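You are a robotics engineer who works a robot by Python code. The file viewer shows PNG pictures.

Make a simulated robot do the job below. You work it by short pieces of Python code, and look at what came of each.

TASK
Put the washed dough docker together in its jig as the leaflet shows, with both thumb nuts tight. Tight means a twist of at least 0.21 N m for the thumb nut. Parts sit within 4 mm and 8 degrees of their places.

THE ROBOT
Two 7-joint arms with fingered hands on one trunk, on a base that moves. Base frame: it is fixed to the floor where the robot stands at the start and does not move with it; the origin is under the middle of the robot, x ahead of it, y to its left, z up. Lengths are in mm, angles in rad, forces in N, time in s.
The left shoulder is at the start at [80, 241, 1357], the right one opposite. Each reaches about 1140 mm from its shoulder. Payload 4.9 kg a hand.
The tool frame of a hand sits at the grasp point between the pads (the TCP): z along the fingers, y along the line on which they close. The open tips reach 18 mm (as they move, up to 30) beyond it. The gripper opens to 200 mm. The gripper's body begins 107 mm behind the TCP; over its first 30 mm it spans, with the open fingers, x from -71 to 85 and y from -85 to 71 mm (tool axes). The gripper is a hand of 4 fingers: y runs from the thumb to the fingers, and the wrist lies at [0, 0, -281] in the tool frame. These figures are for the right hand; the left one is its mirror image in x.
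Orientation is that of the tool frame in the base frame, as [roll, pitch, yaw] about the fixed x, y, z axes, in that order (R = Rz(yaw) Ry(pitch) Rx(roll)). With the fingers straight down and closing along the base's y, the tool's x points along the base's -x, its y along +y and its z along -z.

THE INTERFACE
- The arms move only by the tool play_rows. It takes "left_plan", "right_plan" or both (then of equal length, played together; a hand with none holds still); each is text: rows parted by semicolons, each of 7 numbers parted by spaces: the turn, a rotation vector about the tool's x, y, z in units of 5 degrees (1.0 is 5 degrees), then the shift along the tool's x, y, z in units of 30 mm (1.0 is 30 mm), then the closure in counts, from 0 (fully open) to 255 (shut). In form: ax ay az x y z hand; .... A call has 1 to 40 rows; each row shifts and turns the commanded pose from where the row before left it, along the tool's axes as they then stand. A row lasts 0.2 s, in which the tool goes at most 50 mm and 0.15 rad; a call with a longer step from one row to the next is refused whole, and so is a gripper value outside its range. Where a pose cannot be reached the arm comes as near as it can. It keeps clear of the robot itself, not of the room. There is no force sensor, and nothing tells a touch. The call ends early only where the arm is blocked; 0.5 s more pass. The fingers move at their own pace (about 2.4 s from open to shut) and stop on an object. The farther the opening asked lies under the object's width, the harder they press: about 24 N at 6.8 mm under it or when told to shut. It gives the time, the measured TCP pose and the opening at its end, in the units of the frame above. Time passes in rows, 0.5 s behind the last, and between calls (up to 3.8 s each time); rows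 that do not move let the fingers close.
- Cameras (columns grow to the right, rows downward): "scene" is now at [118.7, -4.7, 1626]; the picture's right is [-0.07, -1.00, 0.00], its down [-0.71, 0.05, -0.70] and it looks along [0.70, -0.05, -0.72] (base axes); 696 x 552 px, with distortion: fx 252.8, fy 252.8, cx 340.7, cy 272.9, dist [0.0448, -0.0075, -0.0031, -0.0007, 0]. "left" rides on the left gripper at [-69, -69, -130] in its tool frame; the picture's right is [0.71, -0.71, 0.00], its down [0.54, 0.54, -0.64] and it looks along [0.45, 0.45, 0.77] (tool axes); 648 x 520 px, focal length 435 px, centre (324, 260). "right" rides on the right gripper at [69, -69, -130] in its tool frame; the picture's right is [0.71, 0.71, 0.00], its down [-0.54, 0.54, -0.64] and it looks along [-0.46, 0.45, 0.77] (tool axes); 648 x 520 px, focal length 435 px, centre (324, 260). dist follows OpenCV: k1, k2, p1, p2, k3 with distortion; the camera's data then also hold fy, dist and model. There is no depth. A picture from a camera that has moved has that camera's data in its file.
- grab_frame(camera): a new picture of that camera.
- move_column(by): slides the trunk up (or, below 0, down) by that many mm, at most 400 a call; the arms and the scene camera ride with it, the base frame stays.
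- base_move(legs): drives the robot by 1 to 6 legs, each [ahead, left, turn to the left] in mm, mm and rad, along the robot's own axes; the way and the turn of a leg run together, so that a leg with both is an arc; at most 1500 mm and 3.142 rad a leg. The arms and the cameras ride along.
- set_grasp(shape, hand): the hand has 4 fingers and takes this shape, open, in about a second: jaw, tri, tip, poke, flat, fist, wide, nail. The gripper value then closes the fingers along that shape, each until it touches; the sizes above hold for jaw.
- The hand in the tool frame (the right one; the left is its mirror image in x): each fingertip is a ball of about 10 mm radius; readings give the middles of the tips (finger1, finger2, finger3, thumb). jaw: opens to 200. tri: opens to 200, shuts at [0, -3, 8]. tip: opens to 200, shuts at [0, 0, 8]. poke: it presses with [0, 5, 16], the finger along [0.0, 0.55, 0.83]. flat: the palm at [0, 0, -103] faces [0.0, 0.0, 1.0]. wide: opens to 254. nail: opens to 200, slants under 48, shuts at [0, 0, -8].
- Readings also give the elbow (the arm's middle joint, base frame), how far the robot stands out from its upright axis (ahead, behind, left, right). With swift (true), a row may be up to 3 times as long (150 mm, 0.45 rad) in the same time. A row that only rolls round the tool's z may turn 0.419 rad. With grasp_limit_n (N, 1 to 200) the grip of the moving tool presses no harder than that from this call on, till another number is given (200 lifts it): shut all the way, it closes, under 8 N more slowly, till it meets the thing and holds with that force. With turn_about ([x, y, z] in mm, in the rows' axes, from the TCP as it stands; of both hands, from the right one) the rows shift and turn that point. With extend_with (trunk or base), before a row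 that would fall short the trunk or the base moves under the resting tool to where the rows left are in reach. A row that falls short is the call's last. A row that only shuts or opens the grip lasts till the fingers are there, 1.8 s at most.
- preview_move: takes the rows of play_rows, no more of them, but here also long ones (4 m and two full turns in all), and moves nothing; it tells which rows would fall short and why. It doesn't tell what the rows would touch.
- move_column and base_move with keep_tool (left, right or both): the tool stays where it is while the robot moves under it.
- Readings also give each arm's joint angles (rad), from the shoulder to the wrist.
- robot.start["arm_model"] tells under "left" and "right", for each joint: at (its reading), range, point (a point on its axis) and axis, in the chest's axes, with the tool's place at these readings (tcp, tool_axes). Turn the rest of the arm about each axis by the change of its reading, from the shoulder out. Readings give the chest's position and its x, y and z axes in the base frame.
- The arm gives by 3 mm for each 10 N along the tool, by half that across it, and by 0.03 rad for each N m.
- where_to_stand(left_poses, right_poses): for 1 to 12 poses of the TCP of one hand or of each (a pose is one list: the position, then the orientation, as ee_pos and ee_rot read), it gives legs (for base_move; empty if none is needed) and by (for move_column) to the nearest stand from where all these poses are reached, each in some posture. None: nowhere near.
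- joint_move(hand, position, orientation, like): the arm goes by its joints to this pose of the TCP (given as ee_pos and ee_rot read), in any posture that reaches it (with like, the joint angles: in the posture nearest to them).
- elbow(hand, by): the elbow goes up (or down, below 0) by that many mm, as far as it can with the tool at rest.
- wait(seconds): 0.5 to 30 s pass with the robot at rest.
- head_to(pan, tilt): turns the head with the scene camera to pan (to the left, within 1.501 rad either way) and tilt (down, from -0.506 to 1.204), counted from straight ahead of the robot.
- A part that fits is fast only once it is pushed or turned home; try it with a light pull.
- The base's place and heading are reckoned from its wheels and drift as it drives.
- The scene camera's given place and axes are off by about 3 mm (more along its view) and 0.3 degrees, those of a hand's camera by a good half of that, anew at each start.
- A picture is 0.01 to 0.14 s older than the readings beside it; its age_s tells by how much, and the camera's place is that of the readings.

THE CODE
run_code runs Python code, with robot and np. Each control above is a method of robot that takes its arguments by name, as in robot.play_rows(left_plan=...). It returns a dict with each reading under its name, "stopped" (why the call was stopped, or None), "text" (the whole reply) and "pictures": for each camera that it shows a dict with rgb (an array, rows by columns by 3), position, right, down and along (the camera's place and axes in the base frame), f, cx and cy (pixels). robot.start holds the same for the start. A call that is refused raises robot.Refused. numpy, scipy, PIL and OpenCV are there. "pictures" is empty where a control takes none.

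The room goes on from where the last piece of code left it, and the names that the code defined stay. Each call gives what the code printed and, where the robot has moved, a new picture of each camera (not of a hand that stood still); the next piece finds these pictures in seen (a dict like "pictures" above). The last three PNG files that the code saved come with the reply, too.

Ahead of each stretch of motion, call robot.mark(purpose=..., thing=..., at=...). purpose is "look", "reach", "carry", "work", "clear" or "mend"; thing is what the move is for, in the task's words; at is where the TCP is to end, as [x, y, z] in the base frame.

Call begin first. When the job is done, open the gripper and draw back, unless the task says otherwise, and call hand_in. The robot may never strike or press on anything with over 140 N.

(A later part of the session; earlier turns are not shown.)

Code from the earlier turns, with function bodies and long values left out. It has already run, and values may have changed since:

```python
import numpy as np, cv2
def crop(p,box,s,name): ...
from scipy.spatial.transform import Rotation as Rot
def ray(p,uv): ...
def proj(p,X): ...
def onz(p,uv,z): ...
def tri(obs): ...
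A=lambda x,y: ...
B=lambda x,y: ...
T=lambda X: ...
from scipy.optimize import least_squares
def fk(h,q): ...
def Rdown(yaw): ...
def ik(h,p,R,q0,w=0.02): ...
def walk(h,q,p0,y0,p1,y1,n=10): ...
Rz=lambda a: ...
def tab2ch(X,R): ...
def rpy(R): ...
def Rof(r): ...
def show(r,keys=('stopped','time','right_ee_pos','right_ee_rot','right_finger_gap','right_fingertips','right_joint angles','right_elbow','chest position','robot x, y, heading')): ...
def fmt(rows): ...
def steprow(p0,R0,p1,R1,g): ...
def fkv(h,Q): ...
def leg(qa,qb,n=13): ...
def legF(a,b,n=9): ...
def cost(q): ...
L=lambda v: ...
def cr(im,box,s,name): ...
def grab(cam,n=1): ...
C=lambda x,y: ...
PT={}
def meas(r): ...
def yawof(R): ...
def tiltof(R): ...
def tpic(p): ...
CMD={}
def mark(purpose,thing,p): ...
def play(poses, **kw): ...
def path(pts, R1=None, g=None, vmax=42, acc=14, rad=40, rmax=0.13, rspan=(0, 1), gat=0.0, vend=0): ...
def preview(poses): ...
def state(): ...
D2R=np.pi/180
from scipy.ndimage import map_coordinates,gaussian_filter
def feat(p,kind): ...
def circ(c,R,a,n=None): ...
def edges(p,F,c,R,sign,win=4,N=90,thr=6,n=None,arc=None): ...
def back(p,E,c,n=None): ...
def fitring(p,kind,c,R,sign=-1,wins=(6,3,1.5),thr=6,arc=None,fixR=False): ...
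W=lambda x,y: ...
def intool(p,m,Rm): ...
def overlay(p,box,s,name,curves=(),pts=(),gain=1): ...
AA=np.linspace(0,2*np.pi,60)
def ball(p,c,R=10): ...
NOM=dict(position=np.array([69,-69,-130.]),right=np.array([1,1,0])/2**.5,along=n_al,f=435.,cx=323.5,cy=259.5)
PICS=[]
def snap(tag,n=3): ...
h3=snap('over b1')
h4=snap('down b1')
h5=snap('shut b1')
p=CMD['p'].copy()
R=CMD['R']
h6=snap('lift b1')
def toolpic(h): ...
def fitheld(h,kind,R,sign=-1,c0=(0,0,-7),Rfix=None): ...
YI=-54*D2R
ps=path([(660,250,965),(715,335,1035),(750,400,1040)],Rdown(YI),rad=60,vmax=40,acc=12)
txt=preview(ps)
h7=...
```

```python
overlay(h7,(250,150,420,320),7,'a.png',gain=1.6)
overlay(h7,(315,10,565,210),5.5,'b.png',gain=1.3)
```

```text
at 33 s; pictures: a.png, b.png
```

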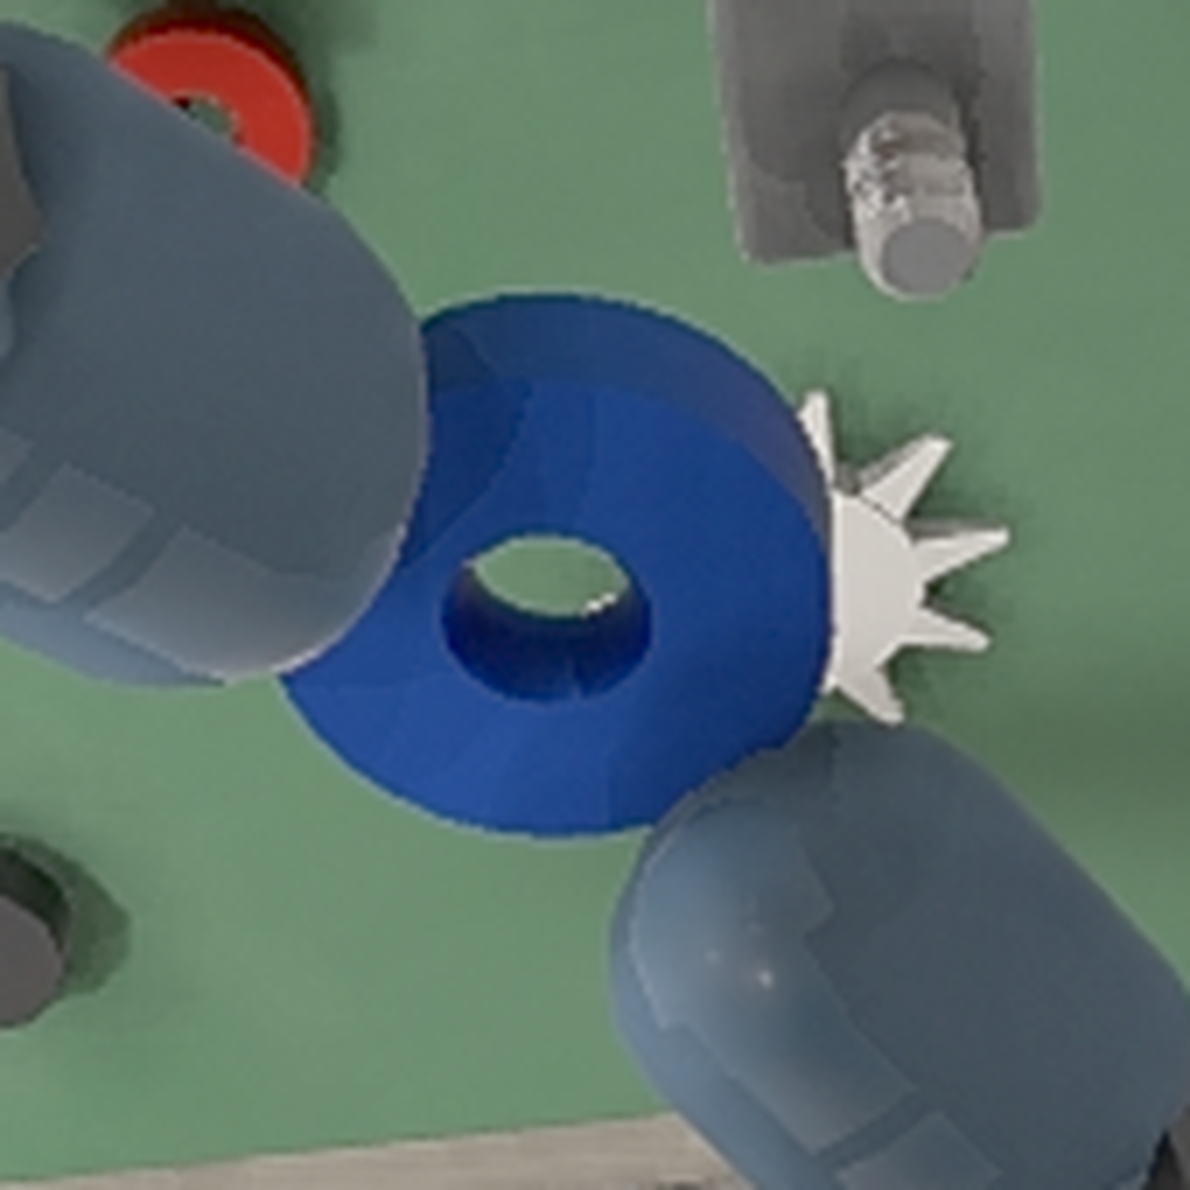

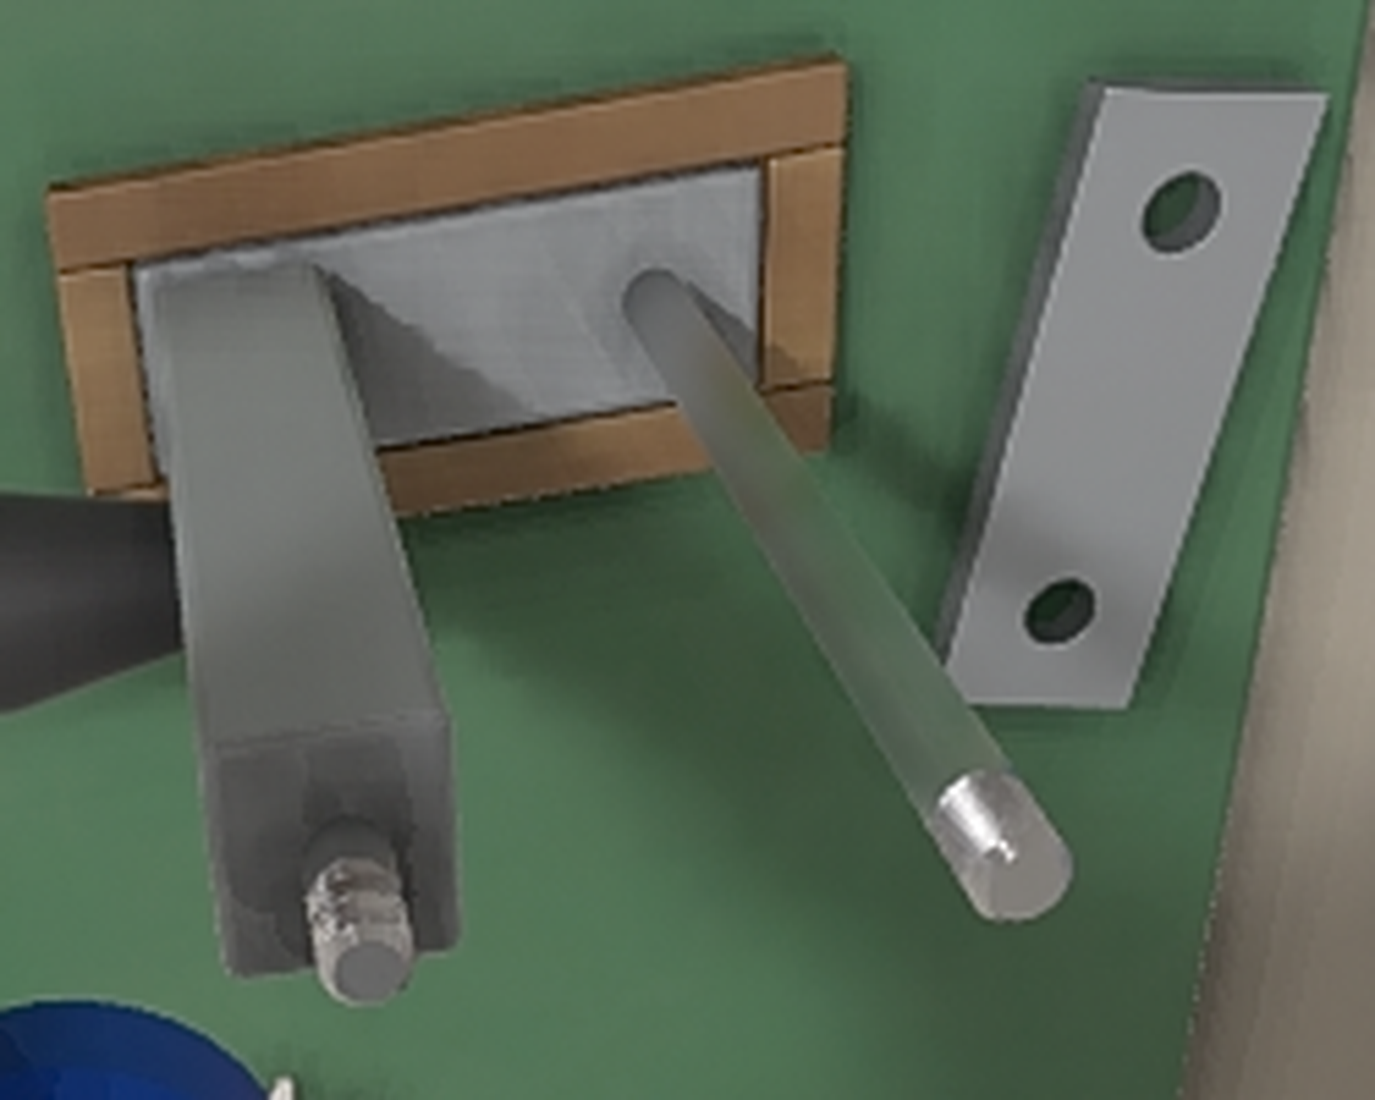

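```python
def fit5(q,kind,c0,Ro,Ri,th_=8,n0=(0,0,1.),wins=(6,3,1.5),thr=4,prior=0.0,sg=-1):
    # top face rim + hole rim (+ lower rim on the camera side), centre and tilt free; tool frame (z down)
    F=feat(q,kind);c=np.array(c0,float);n=np.array(n0,float)
    for w in wins:
        Eo=edges(q,F,c,Ro,sg,w,thr=thr,n=n);Ei=edges(q,F,c,Ri,-sg,min(w,3),thr=thr,n=n,N=48)
        def f(v):
            nn=np.array([v[3],v[4],1.]);nn/=np.linalg.norm(nn)
            return np.r_[np.linalg.norm(back(q,Eo,v[:3],nn)-v[:3],axis=1)-Ro,np.linalg.norm(back(q,Ei,v[:3],nn)-v[:3],axis=1)-Ri,prior*v[3:5]]
        s=least_squares(f,np.r_[c,n[:2]/n[2]],loss='cauchy',f_scale=.12)
        c=s.x[:3];n=np.array([s.x[3],s.x[4],1.]);n/=np.linalg.norm(n)
    ok=np.abs(s.fun[:-2])<.3
    return c,n,float(np.std(s.fun[:-2][ok])),int(ok.sum()),np.r_[Eo,Ei][ok]
for h,c0 in ((h4,(1.1,.6,-7.7)),(h5,(1.7,-.3,-9)),(h6,(1.7,-.3,-9)),(h7,(1.7,-.3,-3))):
    q=toolpic(h);o=fit5(q,'b',c0,15,5.27,wins=(3,2,1.5));print(o[0],np.degrees(o[1][:2]),o[2:4])
overlay(q,(250,150,420,320),7,'a.png',[proj(q,circ(o[0],15,AA,o[1])),proj(q,circ(o[0]+8*o[1],15,AA,o[1])),proj(q,circ(o[0]+8*o[1],5.27,AA,o[1]))],[o[4]],gain=1.6)
J=lambda x,y:(315+x/5.5-.5,10+y/5.5-.5)
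for z in (840,842.5,845): print('axle base',onz(h7,J(653,299),z))
for z in (995,1000,1005): print('tip',onz(h7,J(1021,884),z),'stud',onz(h7,J(364,966),z))
print(h7['position'])
```

```text
[ 1.23  0.54 -7.94] [ 0.11 -0.08] (0.06975809449118221, 136)
[ 1.7  -0.3  -9.32] [-0.16  0.11] (0.08598161369665386, 114)
[ 1.84 -0.31 -9.11] [-0.04 -0.18] (0.08660456202563611, 109)
[ 0.92  0.96 -1.49] [0.86 2.36] (0.10668718510512216, 77)
axle base [758.02 478.38 840.  ]
axle base [757.23 477.91 842.5 ]
axle base [756.44 477.43 845.  ]
tip [759.13 478.48 995.  ] stud [758.51 425.42 995.  ]
tip [ 756.12  476.68 1000.  ] stud [ 755.52  425.14 1000.  ]
tip [ 753.1   474.87 1005.  ] stud [ 752.52  424.86 1005.  ]
[ 654.22  415.68 1169.  ]
at 33 s; pictures: a.png
```

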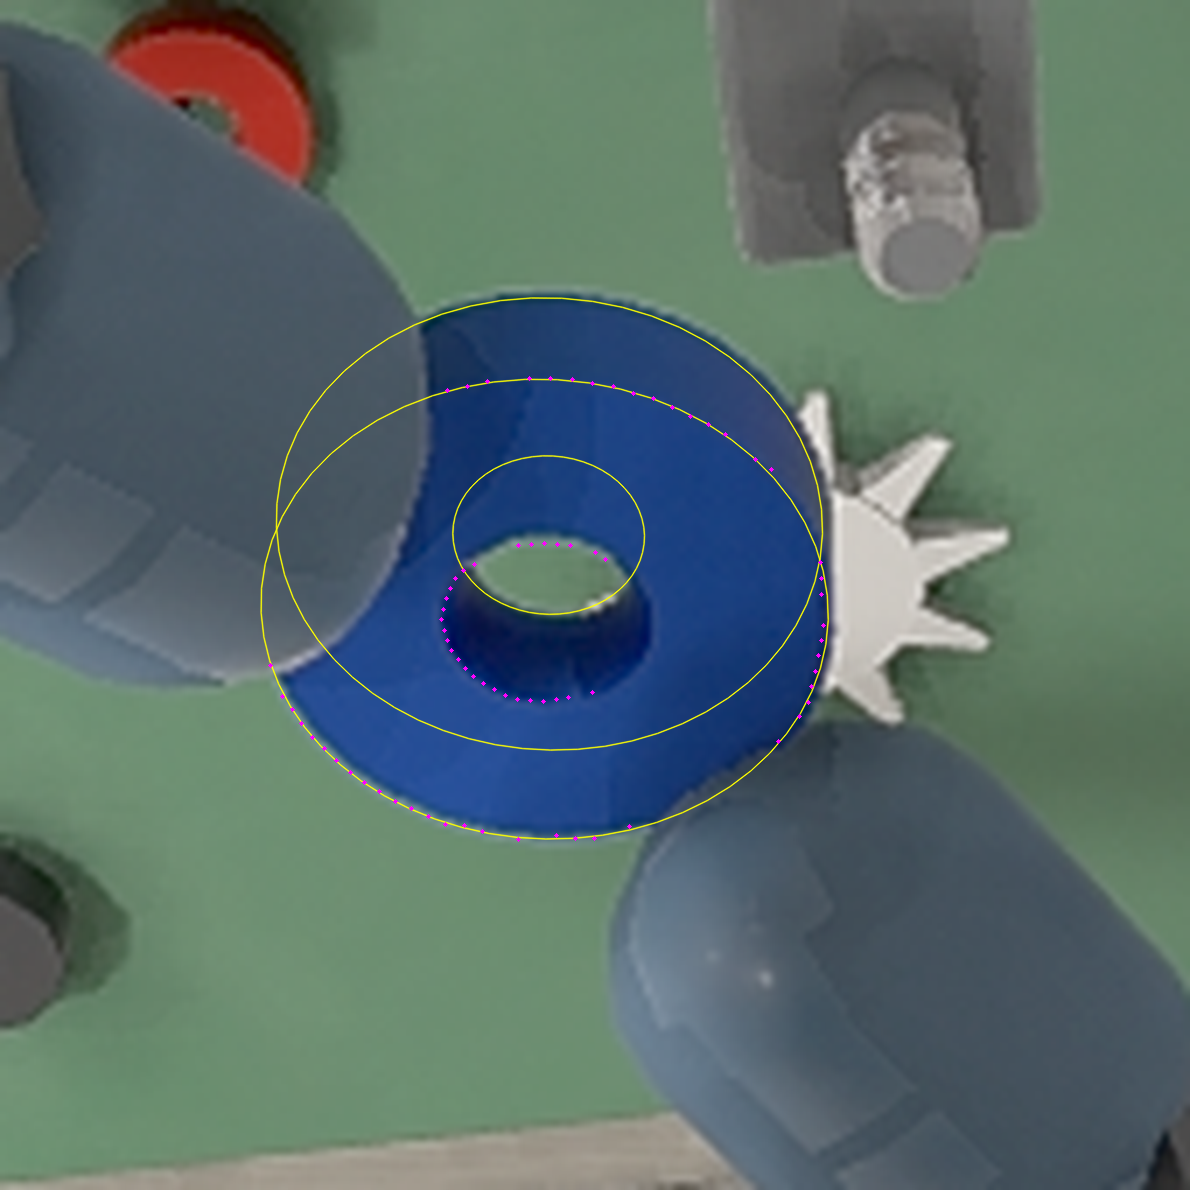

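```python
def smooth(p):
    if '_s' not in p or p.get('_sid') is not p['rgb']:
        p['_s']=gaussian_filter(p['rgb'].astype(float),(.6,.6,0));p['_sid']=p['rgb']
    return p['_s']
def samp(p,Q):
    I=smooth(p);return np.stack([map_coordinates(I[...,k],[Q[...,1],Q[...,0]],order=1,mode='nearest') for k in range(3)],-1)
def iscol(V,kind):
    r,g,b=V[...,0],V[...,1],V[...,2]
    if kind=='b': return (b>1.7*g)&(b>2.5*r)
    if kind=='r': return (r>2*g)&(r>2*b)
    if kind=='w': return (r>=g*.97)&(r>b)&(r<1.35*b)&(r>60)
    if kind=='k': return (np.abs(r-g)<.14*g+2)&(np.abs(b-g)<.2*g+2)&(g<110)
    if kind=='m': return (np.abs(r-g)<.12*g+2)&(np.abs(b-g)<.15*g+2)
    return np.ones(r.shape,bool)
def edgeline(p,U,Nn,win,thr=3,kind=None,side=-1):
    t=np.arange(-win-1,win+1.01,.25);Q=U[:,None]+t[None,:,None]*Nn[:,None]
    V=samp(p,Q);G=np.linalg.norm(V[:,4:]-V[:,:-4],axis=2);tt=t[2:-2]
    G=gaussian_filter(G,(0,1.2))
    if kind is not None:
        ok=iscol(samp(p,U[:,None]+(tt+side*2.)[None,:,None]*Nn[:,None]),kind)
    else: ok=np.ones(G.shape,bool)
    pk=np.zeros(G.shape,bool);pk[:,1:-1]=(G[:,1:-1]>=G[:,:-2])&(G[:,1:-1]>G[:,2:])
    Sx=np.where(pk&ok&(G>thr),np.minimum(G,25)*np.exp(-(tt/(win*1.2))**2),0)
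    out=[];idx=[]
    H,Wd=p['rgb'].shape[:2]
    for i in range(len(U)):
        j=Sx[i].argmax()
        if Sx[i,j]>0 and 2<U[i,0]<Wd-3 and 2<U[i,1]<H-3:
            d=.5*(G[i,j-1]-G[i,j+1])/(G[i,j-1]-2*G[i,j]+G[i,j+1]-1e-9);out.append(U[i]+(tt[j]+d*.25)*Nn[i]);idx.append(i)
    return np.array(out).reshape(-1,2),np.array(idx,int)
def cedges(p,c,R,win,kind,side,n=None,N=90,arc=None,thr=3):
    a=np.linspace(0,2*np.pi,N,endpoint=False) if arc is None else np.linspace(arc[0],arc[1],N)
    U=proj(p,circ(c,R,a,n));Tn=proj(p,circ(c,R,a+.01,n))-U;Nn=np.stack([Tn[:,1],-Tn[:,0]],1);Nn/=np.linalg.norm(Nn,axis=1)[:,None]
    Nn*=np.sign(((U-proj(p,c))*Nn).sum(1))[:,None]
    return edgeline(p,U,Nn,win,thr,kind,side)[0]
DIM={'b':(15,5.25,8),'r':(13.5,5.25,8),'w':(16.5,5.25,8)}
def fitpart(q,kind,c0,n0,wins=(4,2.5,1.5),tilt=True,depth=True,low=True,dims=None):
    # n0 points from the top face into the part (down)
    Ro,Ri,Th=dims or DIM[kind];c=np.array(c0,float);n=np.array(n0,float);sz=np.sign(n[2])
    for w in wins:
        d=q['position']-c;a0=np.arctan2(d[1]*sz,d[0])
        Es=[(cedges(q,c,Ro,w,kind,-1,n),Ro,0),(cedges(q,c,Ri,min(w,3),kind,1,n,48),Ri,0)]
        if low and kind!='w': Es.append((cedges(q,c+Th*n,Ro,w,None,-1,n,36,(a0-1.2,a0+1.2)),Ro,Th))
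        if low: Es.append((cedges(q,c+Th*n,Ri,min(w,2.5),None,1,n,10,(a0+np.pi-.6,a0+np.pi+.6)),Ri,Th))
        cz=c[2]
        def f(v):
            nn=np.array([v[3],v[4],sz]);nn/=np.linalg.norm(nn)
            return np.r_[np.concatenate([np.linalg.norm(back(q,E,v[:3]+h*nn,nn)-v[:3]-h*nn,axis=1)-R for E,R,h in Es]),(.5 if tilt else 300)*(v[3:5]-np.array(n0[:2])),(0.001 if depth else 30)*(v[2]-cz)]
        s=least_squares(f,np.r_[c,n[:2]/abs(n[2])],loss='cauchy',f_scale=.15)
        c=s.x[:3];n=np.array([s.x[3],s.x[4],sz]);n/=np.linalg.norm(n)
    ok=np.abs(s.fun[:-3])<.35
    return dict(c=c,n=n,sd=float(np.std(s.fun[:-3][ok])),N=int(ok.sum()),E=np.concatenate([e[0] for e in Es])[ok],bot=c+Th*n)
def pr(o): return 'c %s bot %s tilt %s sd %.2f N %d'%(o['c'].round(2),o['bot'].round(2),np.degrees(o['n'][:2]).round(1),o['sd'],o['N'])
def drawpart(q,o,kind,name,box=(250,150,420,320),s=6,extra=()):
    Ro,Ri,Th=DIM[kind]
    overlay(q,box,s,name,[proj(q,circ(o['c']+h*o['n'],R,AA,o['n'])) for R,h in((Ro,0),(Ro,Th),(Ri,0),(Ri,Th))]+list(extra),[o['E']],gain=1.6)
for h,c0 in ((h4,(1.1,.6,-7.7)),(h5,(1.7,-.3,-9)),(h6,(1.7,-.3,-9)),(h7,(1.7,-.3,-3))):
    q=toolpic(h);o=fitpart(q,'b',c0,(0,0,1.));print(pr(o),'|',pr(fitpart(q,'b',c0,(0,0,1.),tilt=False)))
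drawpart(q,o,'b','a.png')
```

```text
c [ 1.04  0.73 -7.6 ] bot [1.01 0.73 0.4 ] tilt [-0.2  0. ] sd 0.10 N 182 | c [ 1.08  0.68 -7.69] bot [1.08 0.68 0.31] tilt [-0.  0.] sd 0.10 N 182
c [ 1.54 -0.14 -9.04] bot [ 1.49 -0.1  -1.04] tilt [-0.4  0.3] sd 0.11 N 146 | c [ 1.7  -0.31 -9.36] bot [ 1.7  -0.31 -1.36] tilt [-0.  0.] sd 0.11 N 145
c [ 1.16  0.46 -7.79] bot [1.08 0.54 0.21] tilt [-0.6  0.6] sd 0.13 N 145 | c [ 1.4   0.17 -8.27] bot [ 1.4   0.17 -0.27] tilt [-0.  0.] sd 0.12 N 138
c [ 1.91  0.16 -3.12] bot [2.31 0.53 4.86] tilt [2.9 2.6] sd 0.14 N 137 | c [ 1.94  0.45 -2.91] bot [1.94 0.45 5.09] tilt [0. 0.] sd 0.17 N 120
at 33 s; pictures: a.png
```

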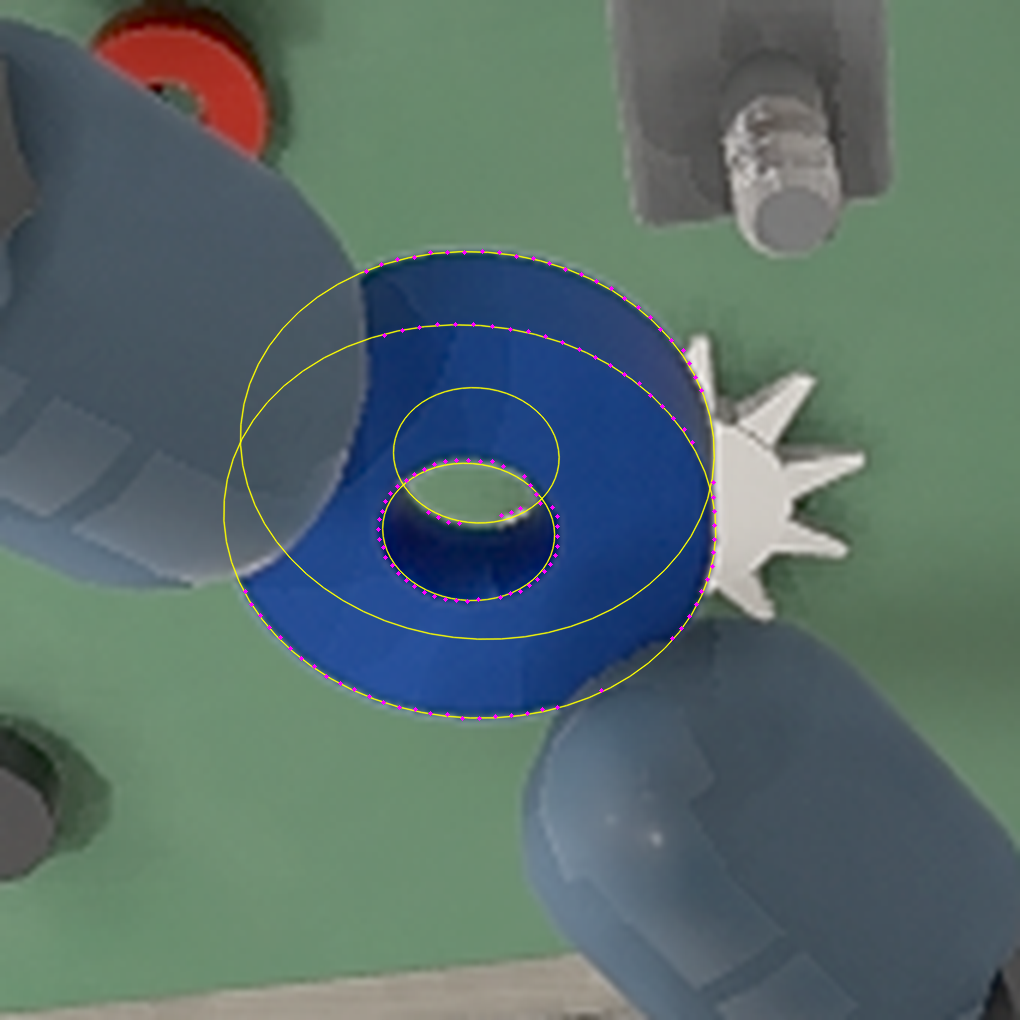

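```python
ZT=842.5
P0={k:np.array([v[0]-3,v[1]-4.4,ZT]) for k,v in PT.items()}
P0['b1']=np.array([638.7,191.8,ZT])
def camat(m,Rm,he=np.zeros(6),rgb=None):
    Rh=Rot.from_rotvec(he[3:]).as_matrix()
    q=dict(f=435.,cx=323.5,cy=259.5,rgb=rgb,position=m+Rm@(NOM['position']+he[:3]))
    for k in('right','down','along'):q[k]=Rm@Rh@NOM[k]
    return q
def fused(h):
    # mean of the commanded pose, the TCP reading and the camera's reading
    pc,Rc=h['cmd'];m,Rm=h['m']
    Rk=np.stack([h['right'],h['down'],h['along']],1)@np.stack([NOM['right'],NOM['down'],NOM['along']],1).T
    Rf=Rot.from_matrix([Rm,Rk]).mean().as_matrix()
    pk=h['position']-Rf@NOM['position']
    return (2*pc+m+pk)/4,Rf
def findpart(q,k,c,search=14):
    kind=k[0];u=proj(q,c)
    if not(15<u[0]<633 and 15<u[1]<505) or (np.array(c)-q['position'])@q['along']<50: return None
    best=None
    if kind in 'rb':
        Ro=DIM[kind][0]
        M=iscol(smooth(q),kind).astype(np.uint8);nl,lab,stt,cen=cv2.connectedComponentsWithStats(M)
        cand=[i for i in range(1,nl) if stt[i,4]>60 and np.hypot(*(cen[i]-u))<search+8]
        if not cand: return None
        i=min(cand,key=lambda i:np.hypot(*(cen[i]-u)));c=onz(q,cen[i],c[2]-3);c[2]+=3
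        best=fitpart(q,kind,c,(0,0,-1.),tilt=False,depth=False)
        return best if best['N']>110 else None
    if kind=='w':
        for dx in (0,-2.5,2.5):
          for dy in (0,-2.5,2.5):
            try:o=fitpart(q,'w',c+[dx,dy,0],(0,0,-1.),tilt=False,depth=False,wins=(4,2,1.2))
            except Exception: continue
            if best is None or o['N']>best['N']:best=o
            if best['N']>85:return best
        return best if best and best['N']>65 else None
OBS=[]
for i,h in enumerate(PICS):
    q=camat(*fused(h),rgb=h['rgb']);s=''
    for k,c in P0.items():
        if k[0] not in 'rbw' or (k=='b1' and h['tag'] not in('over b1','down b1')):continue
        try:o=findpart(q,k,c)
        except Exception as e:o=None
        if o: OBS.append((i,k,proj(q,o['c'])));s+=' %s(%.1f,%.1f;%d)'%(k,*o['c'][:2],o['N'])
    print(h['tag'],(fused(h)[0]-h['cmd'][0]).round(1),s)
```

```text
numpy/_core/_methods.py:222: RuntimeWarning: Degrees of freedom <= 0 for slice
  ret = _var(a, axis=axis, dtype=dtype, out=out, ddof=ddof,
numpy/_core/_methods.py:180: RuntimeWarning: invalid value encountered in divide
  arrmean = um.true_divide(arrmean, div, out=arrmean,
numpy/_core/_methods.py:214: RuntimeWarning: invalid value encountered in scalar divide
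  ret = ret.dtype.type(ret / rcount)
hov b1 [-0.7 -0.3 -0.1]  r1(653.9,341.5;176) r3(859.8,197.2;145) r4(876.4,269.5;153) r5(963.8,234.4;127) w3(767.6,138.4;81) w4(736.9,243.5;107) w5(658.3,433.3;95)
low b1 [-0.   0.3 -0.1]  r1(653.1,341.3;183) r3(857.0,198.5;155) r4(872.6,270.0;134) w4(738.7,243.3;103)
over b1 [-0.1  0.  -0.8]  b1(639.5,192.3;178) r2(878.8,99.1;161) r3(857.5,199.0;159) w2(663.8,124.8;86) w3(770.6,137.4;86)
down b1 [ 0.3 -0.4 -0.8]  b1(639.6,192.6;180) w2(664.0,125.0;101) w3(771.0,137.8;96)
shut b1 [ 0.5 -1.1 -0.3]  w2(664.0,124.9;88) w3(771.7,137.7;88)
lift b1 [ 0.3 -0.2 -0.2]  r2(879.0,99.0;142) r3(857.5,198.9;160) w3(770.6,137.2;85)
way axle [ 0.2  0.8 -0.2]  b2(969.3,537.6;148) r6(989.2,181.9;122) w4(738.2,243.9;76)
at 33 s; pictures: none, as the robot has not moved
```

```python
import warnings;warnings.filterwarnings('ignore')
def fitcirc(q,c,R,kind,side,wins=(3,1.5),n=None,arc=None,N=60,thr=3):
    c=np.array(c,float)
    for w in wins:
        E=cedges(q,c,R,w,kind,side,N=N,arc=arc,thr=thr)
        if len(E)<8:return c,R,9,0,E
        X=back(q,E,c);f=least_squares(lambda v:np.hypot(X[:,0]-v[0],X[:,1]-v[1])-v[2],[c[0],c[1],R],loss='cauchy',f_scale=.15)
        c[:2]=f.x[:2];R=f.x[2]
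    ok=np.abs(f.fun)<.4
    return c,R,float(np.std(f.fun[ok])),int(ok.sum()),E[ok]
q3=camat(*fused(h3),rgb=h3['rgb'])
print('hub',fitcirc(q3,(663.8,124.8,ZT),16.5,'w',-1,wins=(2,1.2))[:4],'hole',fitcirc(q3,(663.8,124.8,ZT),5.3,'w',1)[:4])
OB=[]
for i,k,u in OBS:
    h=PICS[i];q=camat(*fused(h),rgb=h['rgb'])
    if k[0]=='w':
        o=fitcirc(q,onz(q,u,ZT),5.3,'w',1)
        if o[3]<40:continue
        u=proj(q,o[0])
    OB.append((i,k,u))
q7=camat(*fused(h7),rgb=h7['rgb'])
for k,R_,kind,side in [('r4',13.5,'r',-1),('r5',13.5,'r',-1),('r7',13.5,'r',-1)]:
    o=fitcirc(q7,onz(q7,{'r4':(206,232),'r5':(203,304),'r7':(280,167)}[k],ZT),R_,kind,side);print(k,o[:4])
    if k=='r5':OB.append((len(PICS)-1,k,proj(q7,o[0])))
def BA(OB,free_z=True):
    ks=sorted({k for _,k,_ in OB});ids=sorted({i for i,_,_ in OB});Fz={i:fused(PICS[i]) for i in ids}
    def unpack(v):
        he=np.r_[0,0,0,v[:3]];z=v[3];X={k:np.r_[v[4+2*j:6+2*j],z] for j,k in enumerate(ks)};o=4+2*len(ks)
        C={i:camat(Fz[i][0]+v[o+6*j:o+6*j+3],Rot.from_rotvec(v[o+6*j+3:o+6*j+6]).as_matrix()@Fz[i][1],he,PICS[i]['rgb']) for j,i in enumerate(ids)}
        return he,X,C,v[o:].reshape(-1,6)
    def f(v):
        he,X,C,d=unpack(v)
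        return np.r_[np.concatenate([(proj(C[i],X[k])-u)/.25 for i,k,u in OB]),v[:3]/.003,(d[:,:3]/.45).ravel(),(d[:,3:]/.0008).ravel()]
    v0=np.r_[0,0,0,ZT,np.concatenate([P0[k][:2] for k in ks]),np.zeros(6*len(ids))]
    s=least_squares(f,v0,loss='soft_l1',x_scale='jac');return unpack(s.x)+(s.fun[:2*len(OB)].reshape(-1,2)*.25,)
he,X,Cm,d,res=BA(OB)
print('he',np.degrees(he[3:]),'rms',res.std());print({k:v.round(1).tolist() for k,v in X.items()});print(d[:,:3],np.degrees(d[:,3:]))
c7=Cm[len(PICS)-1];zt=X['r1'][2]
print('axle base',onz(c7,J(653,299),zt))
for z in (996,998,1000): print('tip',onz(c7,J(1021,884),z),'stud',onz(c7,J(364,966),z))
a=fitcirc(c7,onz(c7,J(1181,211),zt),5.2,None,1);b=fitcirc(c7,onz(c7,J(1060,610),zt),5.2,None,1);print(a[:4],b[:4],np.linalg.norm(a[0]-b[0]))
```

```text
hub (array([663.95, 124.87, 842.5 ]), np.float64(17.1836739907211), 0.14397289925615028, 56) hole (array([663.65, 124.73, 842.5 ]), np.float64(5.2138617301122645), 0.13579279282544052, 52)
r4 (array([873.35, 270.66, 842.5 ]), np.float64(13.659518212777488), 0.17534092302751592, 36)
r5 (array([967.09, 234.91, 842.5 ]), np.float64(13.400117752596636), 0.1680845944566626, 56)
r7 (array([821.68, 350.71, 842.5 ]), np.float64(13.64008725121485), 0.08016830161898289, 27)
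he [ 0.04  0.01 -0.11] rms 0.07428173349215281
{'b1': [638.6, 192.5, 843.2], 'b2': [967.8, 537.4, 843.2], 'r1': [654.3, 342.0, 843.2], 'r2': [876.9, 100.5, 843.2], 'r3': [855.3, 199.7, 843.2], 'r4': [873.2, 270.7, 843.2], 'r5': [966.2, 235.5, 843.2], 'r6': [988.4, 182.7, 843.2], 'w2': [662.9, 125.4, 843.2], 'w3': [769.1, 138.2, 843.2], 'w4': [738.0, 243.9, 843.2], 'w5': [658.5, 434.2, 843.2]}
[[ 0.23  0.24  1.52]
 [ 0.32  0.11  0.08]
 [-0.17  0.11 -0.08]
 [-0.41 -0.25  0.04]
 [ 0.17 -0.33 -0.47]
 [-0.02  0.37 -0.13]
 [-0.17 -0.24 -0.02]] [[-0.01 -0.06  0.06]
 [ 0.01  0.02 -0.01]
 [-0.   -0.    0.03]
 [ 0.01 -0.   -0.02]
 [ 0.    0.02 -0.01]
 [ 0.    0.    0.  ]
 [-0.01  0.01 -0.02]]
axle base [756.7  478.57 843.16]
tip [758.42 478.9  996.  ] stud [757.89 425.88 996.  ]
tip [757.21 478.18 998.  ] stud [756.69 425.77 998.  ]
tip [ 756.01  477.45 1000.  ] stud [ 755.49  425.65 1000.  ]
(array([756.52, 544.59, 843.16]), np.float64(4.749469985693655), 0.06983048525654709, 60) (array([807.73, 535.4 , 843.16]), np.float64(4.696804612487866), 0.11010796291116937, 60) 52.02331194239427
at 33 s; pictures: none, as the robot has not moved
```

```python
HE=he.copy();HE[3:]*=0.7
DIM['w']=(17.1,5.25,8)
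AX=np.array([756.9,478.4,998.8]);SD=np.array([756.5,426.2,998.8])
r=play(path([(757.8,476,1030),(757.8,476,1011)],vmax=42,acc=16,rad=14));state()
h8=snap('over axle')
def tcam(h): return camat(np.zeros(3),np.eye(3),HE,h['rgb'])
def wcam(h): return camat(*fused(h),HE,h['rgb'])
q=tcam(h8);o=fitpart(q,'b',(1.9,.2,-2),(0.05,0.05,1.),wins=(7,3,1.5));print(pr(o))
m,Rm=fused(h8);print('bottom in table',m+Rm@o['bot'],'axle',AX)
def axlelines(q,A,R=4,z0=843,z1=None):
    z1=A[2] if z1 is None else z1
    d=A-q['position'];d[2]=0;d/=np.linalg.norm(d);s=np.array([-d[1],d[0],0])
    return [proj(q,[A*[1,1,0]+[0,0,z]+k*R*s for z in(z0,z1)]) for k in(-1,1)]+[proj(q,circ(A*[1,1,0]+[0,0,z0],R,AA)),proj(q,circ(A,2.7,AA))]
drawpart(q,o,'b','a.png',box=(220,50,430,300),s=4.5,extra=axlelines(wcam(h8),AX))
```

```text
t 34.4 stop None pos [ 758.3  478.4 1010. ] err [ 0.5  2.4 -1. ] yaw -53.9 roterr [-0.15  0.01  0.08] gap 23.5
tips [[128.7, -0.1, 0.1], [-0.2, 21.6, -8.0], [-127.0, 0.3, 1.3], [0.0, -20.8, -8.2]] q [0.539, 1.431, -1.597, 1.885, 1.426, -1.59, 1.272] chest [274.9, 82.2, 1356.3]
c [ 1.86  0.45 -2.69] bot [2.27 0.85 5.29] tilt [2.9 2.9] sd 0.14 N 140
bottom in table [ 757.49  479.49 1005.67] axle [756.9 478.4 998.8]
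at 34 s; pictures: scene, right, a.png
```

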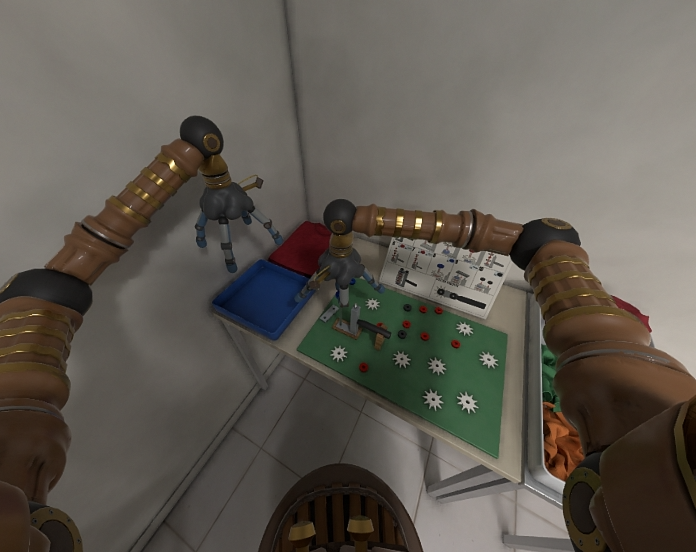

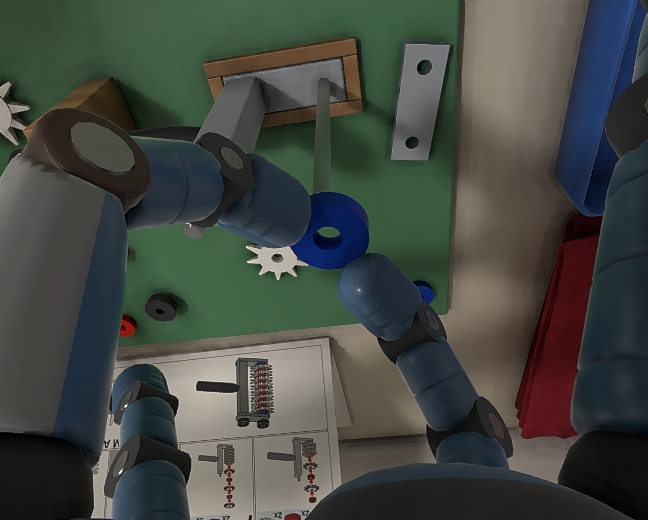

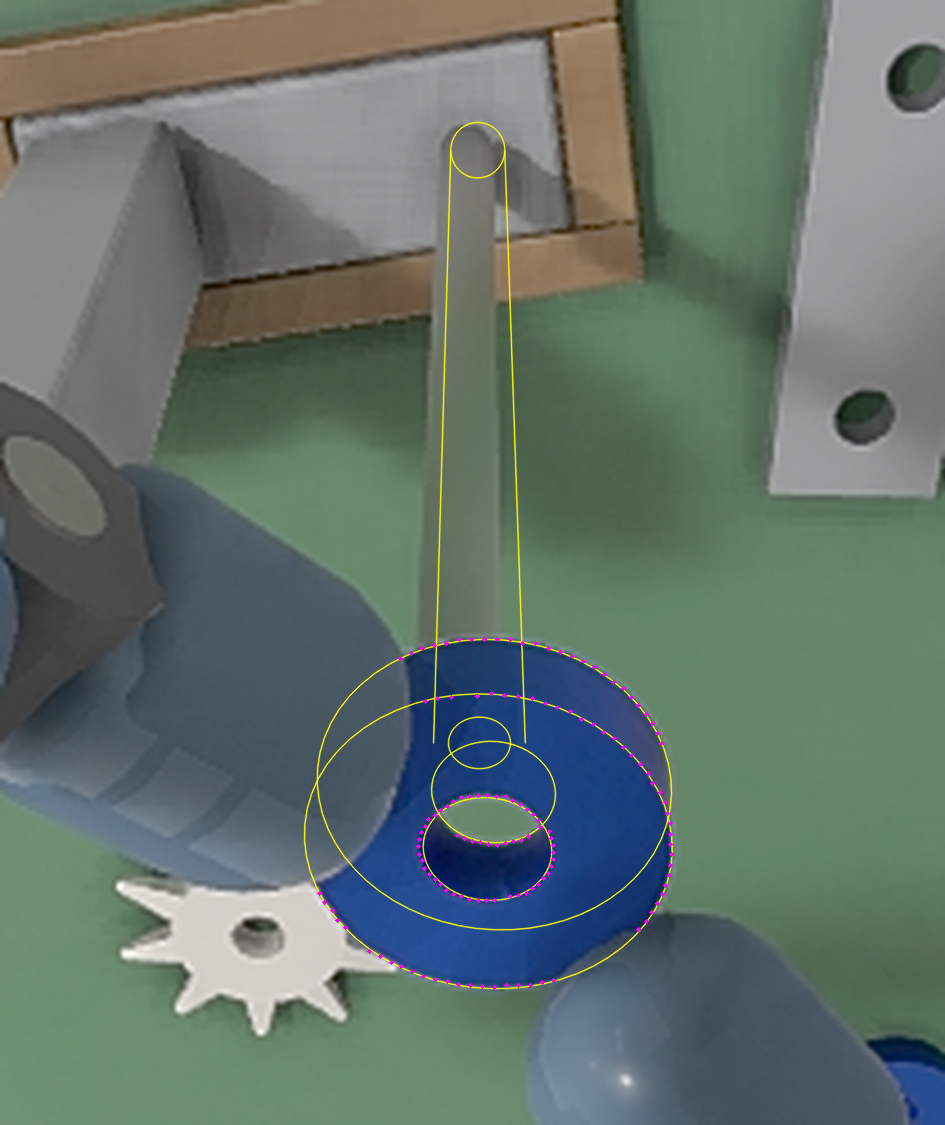

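```python
def gray(q):
    if q.get('_gid') is not q['rgb']:
        q['_g']=gaussian_filter(q['rgb'].astype(np.float32),(.7,.7,0));q['_gid']=q['rgb']
    return q['_g']
def track(qa,qb,X,n,half=7,search=8):
    # patch of qa round X, warped by its plane into qb, matched there
    ub=proj(qb,X)
    if not(half+search+2<ub[0]<646-half-search and half+search+2<ub[1]<518-half-search): return None,0
    g=np.stack(np.meshgrid(np.arange(-half,half+1),np.arange(-half,half+1)),-1).reshape(-1,2).astype(float)
    Ua=proj(qa,back(qb,ub+g,X,n)).astype(np.float32).reshape(2*half+1,2*half+1,2)
    if Ua.min()<0 or Ua[...,0].max()>647 or Ua[...,1].max()>519: return None,0
    Tm=cv2.remap(gray(qa),Ua[...,0],Ua[...,1],cv2.INTER_CUBIC)
    def sc(u,s):
        k=half+s;G=np.stack(np.meshgrid(np.arange(-k,k+1),np.arange(-k,k+1)),-1).astype(np.float32)+u.astype(np.float32)
        return cv2.matchTemplate(cv2.remap(gray(qb),G[...,0],G[...,1],cv2.INTER_CUBIC),Tm,cv2.TM_CCOEFF_NORMED)
    M=sc(ub,search);j,i=np.unravel_index(M.argmax(),M.shape);u=ub+[i-search,j-search]
    if min(i,j)==0 or max(i,j)==2*search:return None,0
    for it in range(3):
        M=sc(u,1).astype(float);gx=(M[1,2]-M[1,0])/2;gy=(M[2,1]-M[0,1])/2
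        Hs=np.array([[M[1,2]+M[1,0]-2*M[1,1],(M[2,2]+M[0,0]-M[0,2]-M[2,0])/4],[0,M[2,1]+M[0,1]-2*M[1,1]]]);Hs[1,0]=Hs[0,1]
        if np.linalg.eigvalsh(Hs).max()>-2e-3: return None,0
        u=u-np.clip(np.linalg.solve(Hs,[gx,gy]),-.7,.7)
    return u,M[1,1]
c8=wcam(h8);c7=camat(*fused(h7),HE,h7['rgb'])
NL=np.array([-.9,0,.44]);NL/=np.linalg.norm(NL);XL=np.array([1037,230,831.]);UP=np.array([0,0,1.])
g8=cv2.cvtColor(h8['rgb'],cv2.COLOR_RGB2GRAY)
mk=np.zeros_like(g8);mk[352:490,190:322]=255
FE=[(back(c8,u,XL,NL)[0],NL) for u in cv2.goodFeaturesToTrack(g8,22,.02,11,mask=mk).astype(float)]
for u,z in [((204,63),841),((355,38),841),((362,111),841),((342,58),842),((346,100),842),((222,77),842),((424,67),843),((412,143),843),((406,44),843),((450,45),843),((391,159),843),((428,160),843),((161,307),848),((447,315),835),((330,338),835)]:
    FE.append((onz(c8,u,z),UP))
M78=[]
for X,n in FE:
    u,s=track(c8,c7,X,n,search=12)
    if s>.88: M78.append((X,n,proj(c8,X),u));print(X.round(1),round(s,2),(u-proj(c7,X)).round(1))
overlay(h8,(165,205,235,260),12,'a.png',gain=1.5)
overlay(h7,(480,140,520,185),16,'b.png',[proj(c7,circ(AX,2.7,AA)),proj(c7,circ(AX-[0,0,1.3],4,AA))],gain=1.0)
```

```text
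[1052.   332.6  861.7] 1.0 [ 2.  -0.6]
[1057.1  332.8  872.2] 1.0 [ 1.7 -0.6]
[1048.4  349.5  854.3] 0.96 [ 2.1 -0.7]
[1053.7  289.3  865.1] 1.0 [ 2.  -0.4]
[1049.8  373.2  857.1] 0.99 [ 2.  -0.8]
[1065.9  349.7  890. ] 0.99 [ 1.7 -0.6]
[1097.6  324.2  955. ] 0.99 [ 1.  -0.5]
[1042.4  368.9  842.1] 0.99 [ 2.1 -0.6]
[1090.7  332.1  940.8] 0.99 [ 1.2 -0.5]
[1064.   373.8  886.3] 0.99 [ 1.8 -0.6]
[1099.9  414.4  959.6] 0.99 [ 1.1 -0.6]
[1055.8  373.   869.5] 0.99 [ 3.1 10.9]
[1071.6  336.7  901.8] 1.0 [ 1.7 -0.6]
[1091.7  413.4  942.8] 0.99 [ 1.2 -0.6]
[1083.6  313.6  926.4] 0.98 [ 1.2 -0.5]
[1070.7  349.7  899.9] 0.99 [ 1.6 -0.7]
[1040.6  336.8  838.4] 1.0 [ 2.2 -0.7]
[1084.8  295.4  928.8] 0.99 [ 1.3 -0.5]
[1070.   369.2  898.6] 1.0 [ 1.6 -0.7]
[1091.9  317.5  943.3] 0.99 [ 1.1 -0.5]
[1096.   398.9  951.7] 0.99 [ 1.1 -0.6]
[732.9 401.8 841. ] 0.98 [2.7 0. ]
[780.4 500.6 841. ] 0.95 [2.6 0.2]
[743.4 491.2 842. ] 0.99 [ 2.8 -0.1]
[743. 411. 842.] 0.91 [2.9 0.2]
[756.8 543.3 843. ] 0.99 [ 2.6 -0.2]
[808.8 534.2 843. ] 0.98 [ 2.2 -0.2]
[741.1 532.2 843. ] 0.99 [ 2.6 -0.2]
[819.3 518.4 843. ] 0.89 [ 3.5 -1.6]
[824.3 545.8 843. ] 0.97 [ 2.4 -0.3]
[940. 289. 848.] 0.99 [ 3.2 -0.9]
[1008.1  566.2  835. ] 0.94 [ 1.3 -0.4]
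at 34 s; pictures: a.png, b.png
```

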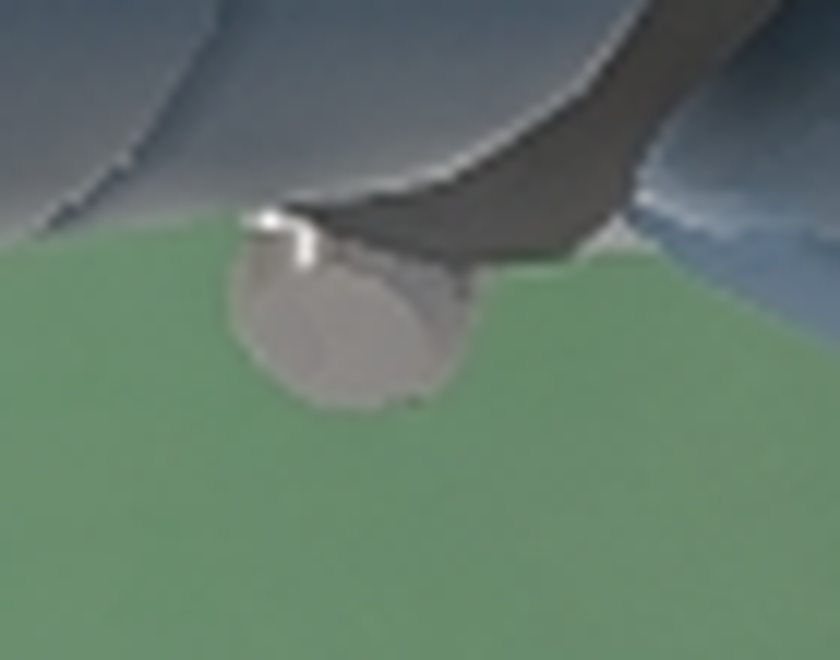

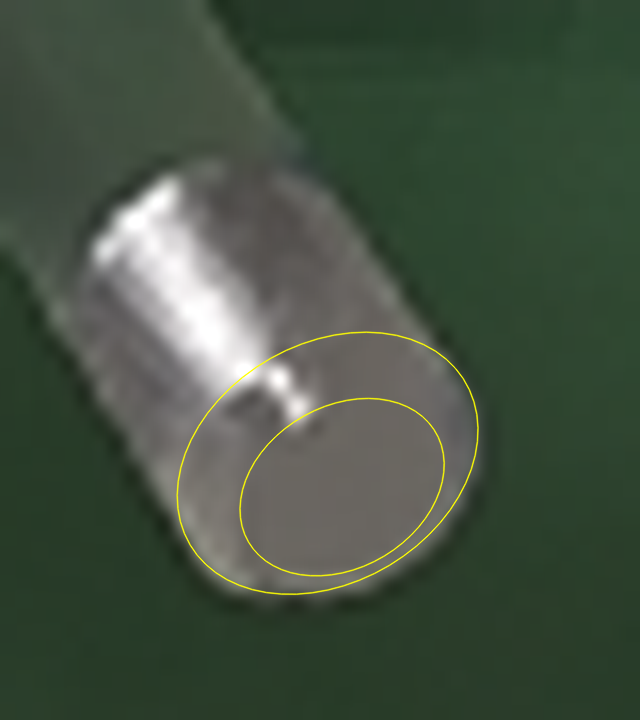

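```python
def moved(q,v):
    o=dict(q);Rr=Rot.from_rotvec(v[3:6]).as_matrix();o['position']=q['position']+v[:3]
    for k in('right','down','along'):o[k]=Rr@q[k]
    return o
c7=dict(Cm[len(PICS)-2]);c7['rgb']=h7['rgb']
c8=camat(*fused(h8),he,h8['rgb'])
MM=[m for m in M78 if abs((m[3]-proj(c7,m[0]))[1])<1.3]
MM.append((SD.copy(),UP,np.array([165+345/12-.5,205+338/12-.5]),np.array([250+917/7-.5,150+256/7-.5])))
holes=[i for i,m in enumerate(MM) if m[0][2]>842.9 and m[0][2]<843.1]
def f(v):
    q=moved(c8,v);X=v[6:].reshape(-1,3)
    return np.r_[((proj(q,X)-[m[2] for m in MM])/.12).ravel(),((proj(c7,X)-[m[3] for m in MM])/.12).ravel(),v[:3]/1.5,v[3:6]/.0015,(X[holes,2]-843.16)/.5]
s=least_squares(f,np.r_[np.zeros(6),np.concatenate([m[0] for m in MM])],loss='soft_l1',x_scale='jac')
print(s.x[:3],np.degrees(s.x[3:6]),np.std(s.fun[:4*len(MM)])*.12);X8=s.x[6:].reshape(-1,3);print(X8[-11:])
c8b=moved(c8,s.x)
def axleplane(q,A,z0,z1,R=3.8,win=6,N=30):
    d=A-q['position'];d[2]=0;d/=np.linalg.norm(d);sv=np.array([-d[1],d[0],0]);out=[]
    zs=np.linspace(z0,z1,N)
    for k in(-1,1):
        U=proj(q,[[A[0]+k*R*sv[0],A[1]+k*R*sv[1],z] for z in zs]);Nn=proj(q,[[A[0]+k*(R+1)*sv[0],A[1]+k*(R+1)*sv[1],z] for z in zs])-U
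        t=U[-1]-U[0];t/=np.linalg.norm(t);nn=np.array([t[1],-t[0]]);nn*=np.sign(Nn[0]@nn)
        E,idx=edgeline(q,U,np.tile(nn,(N,1)),win,2.)
        Xs=back(q,E,A,d);out.append((Xs[:,2],(Xs-A)@sv))
    fits=[least_squares(lambda v:v[0]+v[1]*(z-A[2])-o,[k*R,0],loss='cauchy',f_scale=.1).x for (z,o),k in zip(out,(-1,1))]
    return sv,(fits[0][0]+fits[1][0])/2,(fits[0][1]+fits[1][1])/2,(fits[1][0]-fits[0][0])/2
print(axleplane(c8b,AX,875,985,win=3));print(axleplane(c7,AX,875,985,win=3))
print('tip in h7',[onz(c7,(480+338/16-.5,140+497/16-.5),z) for z in (998,999)])
```

```text
[ 0.04  1.39 -1.63] [ 0.04 -0.08  0.01] 0.046360810291397
[[ 733.41  403.33  839.19]
 [ 780.29  502.21  841.2 ]
 [ 743.38  492.85  842.01]
 [ 743.36  412.73  840.87]
 [ 756.56  544.65  843.32]
 [ 808.64  535.74  842.79]
 [ 740.94  533.58  843.22]
 [ 823.81  547.18  843.29]
 [ 937.3   293.19  849.96]
 [1009.62  568.27  832.76]
 [ 757.3   425.67  997.79]]
(array([0.16, 0.99, 0.  ]), np.float64(-0.27762711342302193), np.float64(-0.002029224812125316), np.float64(4.005328404190859))
(array([-0.52,  0.86,  0.  ]), np.float64(-0.1480287980744932), np.float64(-0.001936997955057976), np.float64(4.047702453103538))
tip in h7 [array([757.41, 478.41, 998.  ]), array([756.81, 478.04, 999.  ])]
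at 34 s; pictures: none, as the robot has not moved
```

```python
HE=he.copy()
AX=np.array([757.2,478.1,998.2]);SD=np.array([757.2,425.9,998.2])
def toworld(cw,ct,X):
    A=np.stack([ct['right'],ct['down'],ct['along']]);Bm=np.stack([cw['right'],cw['down'],cw['along']],1)
    return cw['position']+Bm@A@(np.array(X)-ct['position'])
q=tcam(h8);o=fitpart(q,'b',(1.9,.4,-2.7),(0.05,0.05,1.));mid=toworld(c8b,q,(o['c']+o['bot'])/2);print(pr(o),mid,AX-mid)
REF=c8b;REFX=[(X8[i],MM[i][1]) for i in range(len(MM)-1)]
d=(AX-mid)*[1,1,0];p=CMD['p']+d;R=CMD['R']
mark('carry','first blue washer',(p[0],p[1],922))
r=play([(np.r_[p[:2],z],R,255) for z in (1010,1008,1003,997,990,980)]);state()
h9=snap('on axle');q=tcam(h9);o=fitpart(q,'b',(1.9,.4,-2.7),(0.05,0.05,1.),wins=(7,3,1.5));print(pr(o))
drawpart(q,o,'b','a.png',box=(220,50,430,320),s=4.5,extra=axlelines(wcam(h9),AX))
```

```text
c [ 1.91  0.47 -2.67] bot [2.31 0.86 5.31] tilt [2.9 2.8] sd 0.14 N 140 [ 757.67  480.77 1008.13] [-0.47 -2.67 -9.93]
t 35.9 stop None pos [758.1 474.8 978.1] err [ 0.8  1.5 -1.9] yaw -53.9 roterr [ 0.02 -0.03  0.08] gap 23.5
tips [[128.7, -0.1, 0.1], [-0.2, 21.6, -8.0], [-127.0, 0.3, 1.3], [0.0, -20.8, -8.2]] q [0.548, 1.4, -1.642, 1.885, 1.381, -1.553, 1.269] chest [275.1, 82.5, 1356.7]
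c [ 2.13  0.1  -3.21] bot [2.82 0.44 4.75] tilt [4.9 2.4] sd 0.12 N 109
at 36 s; pictures: scene, right, a.png
```

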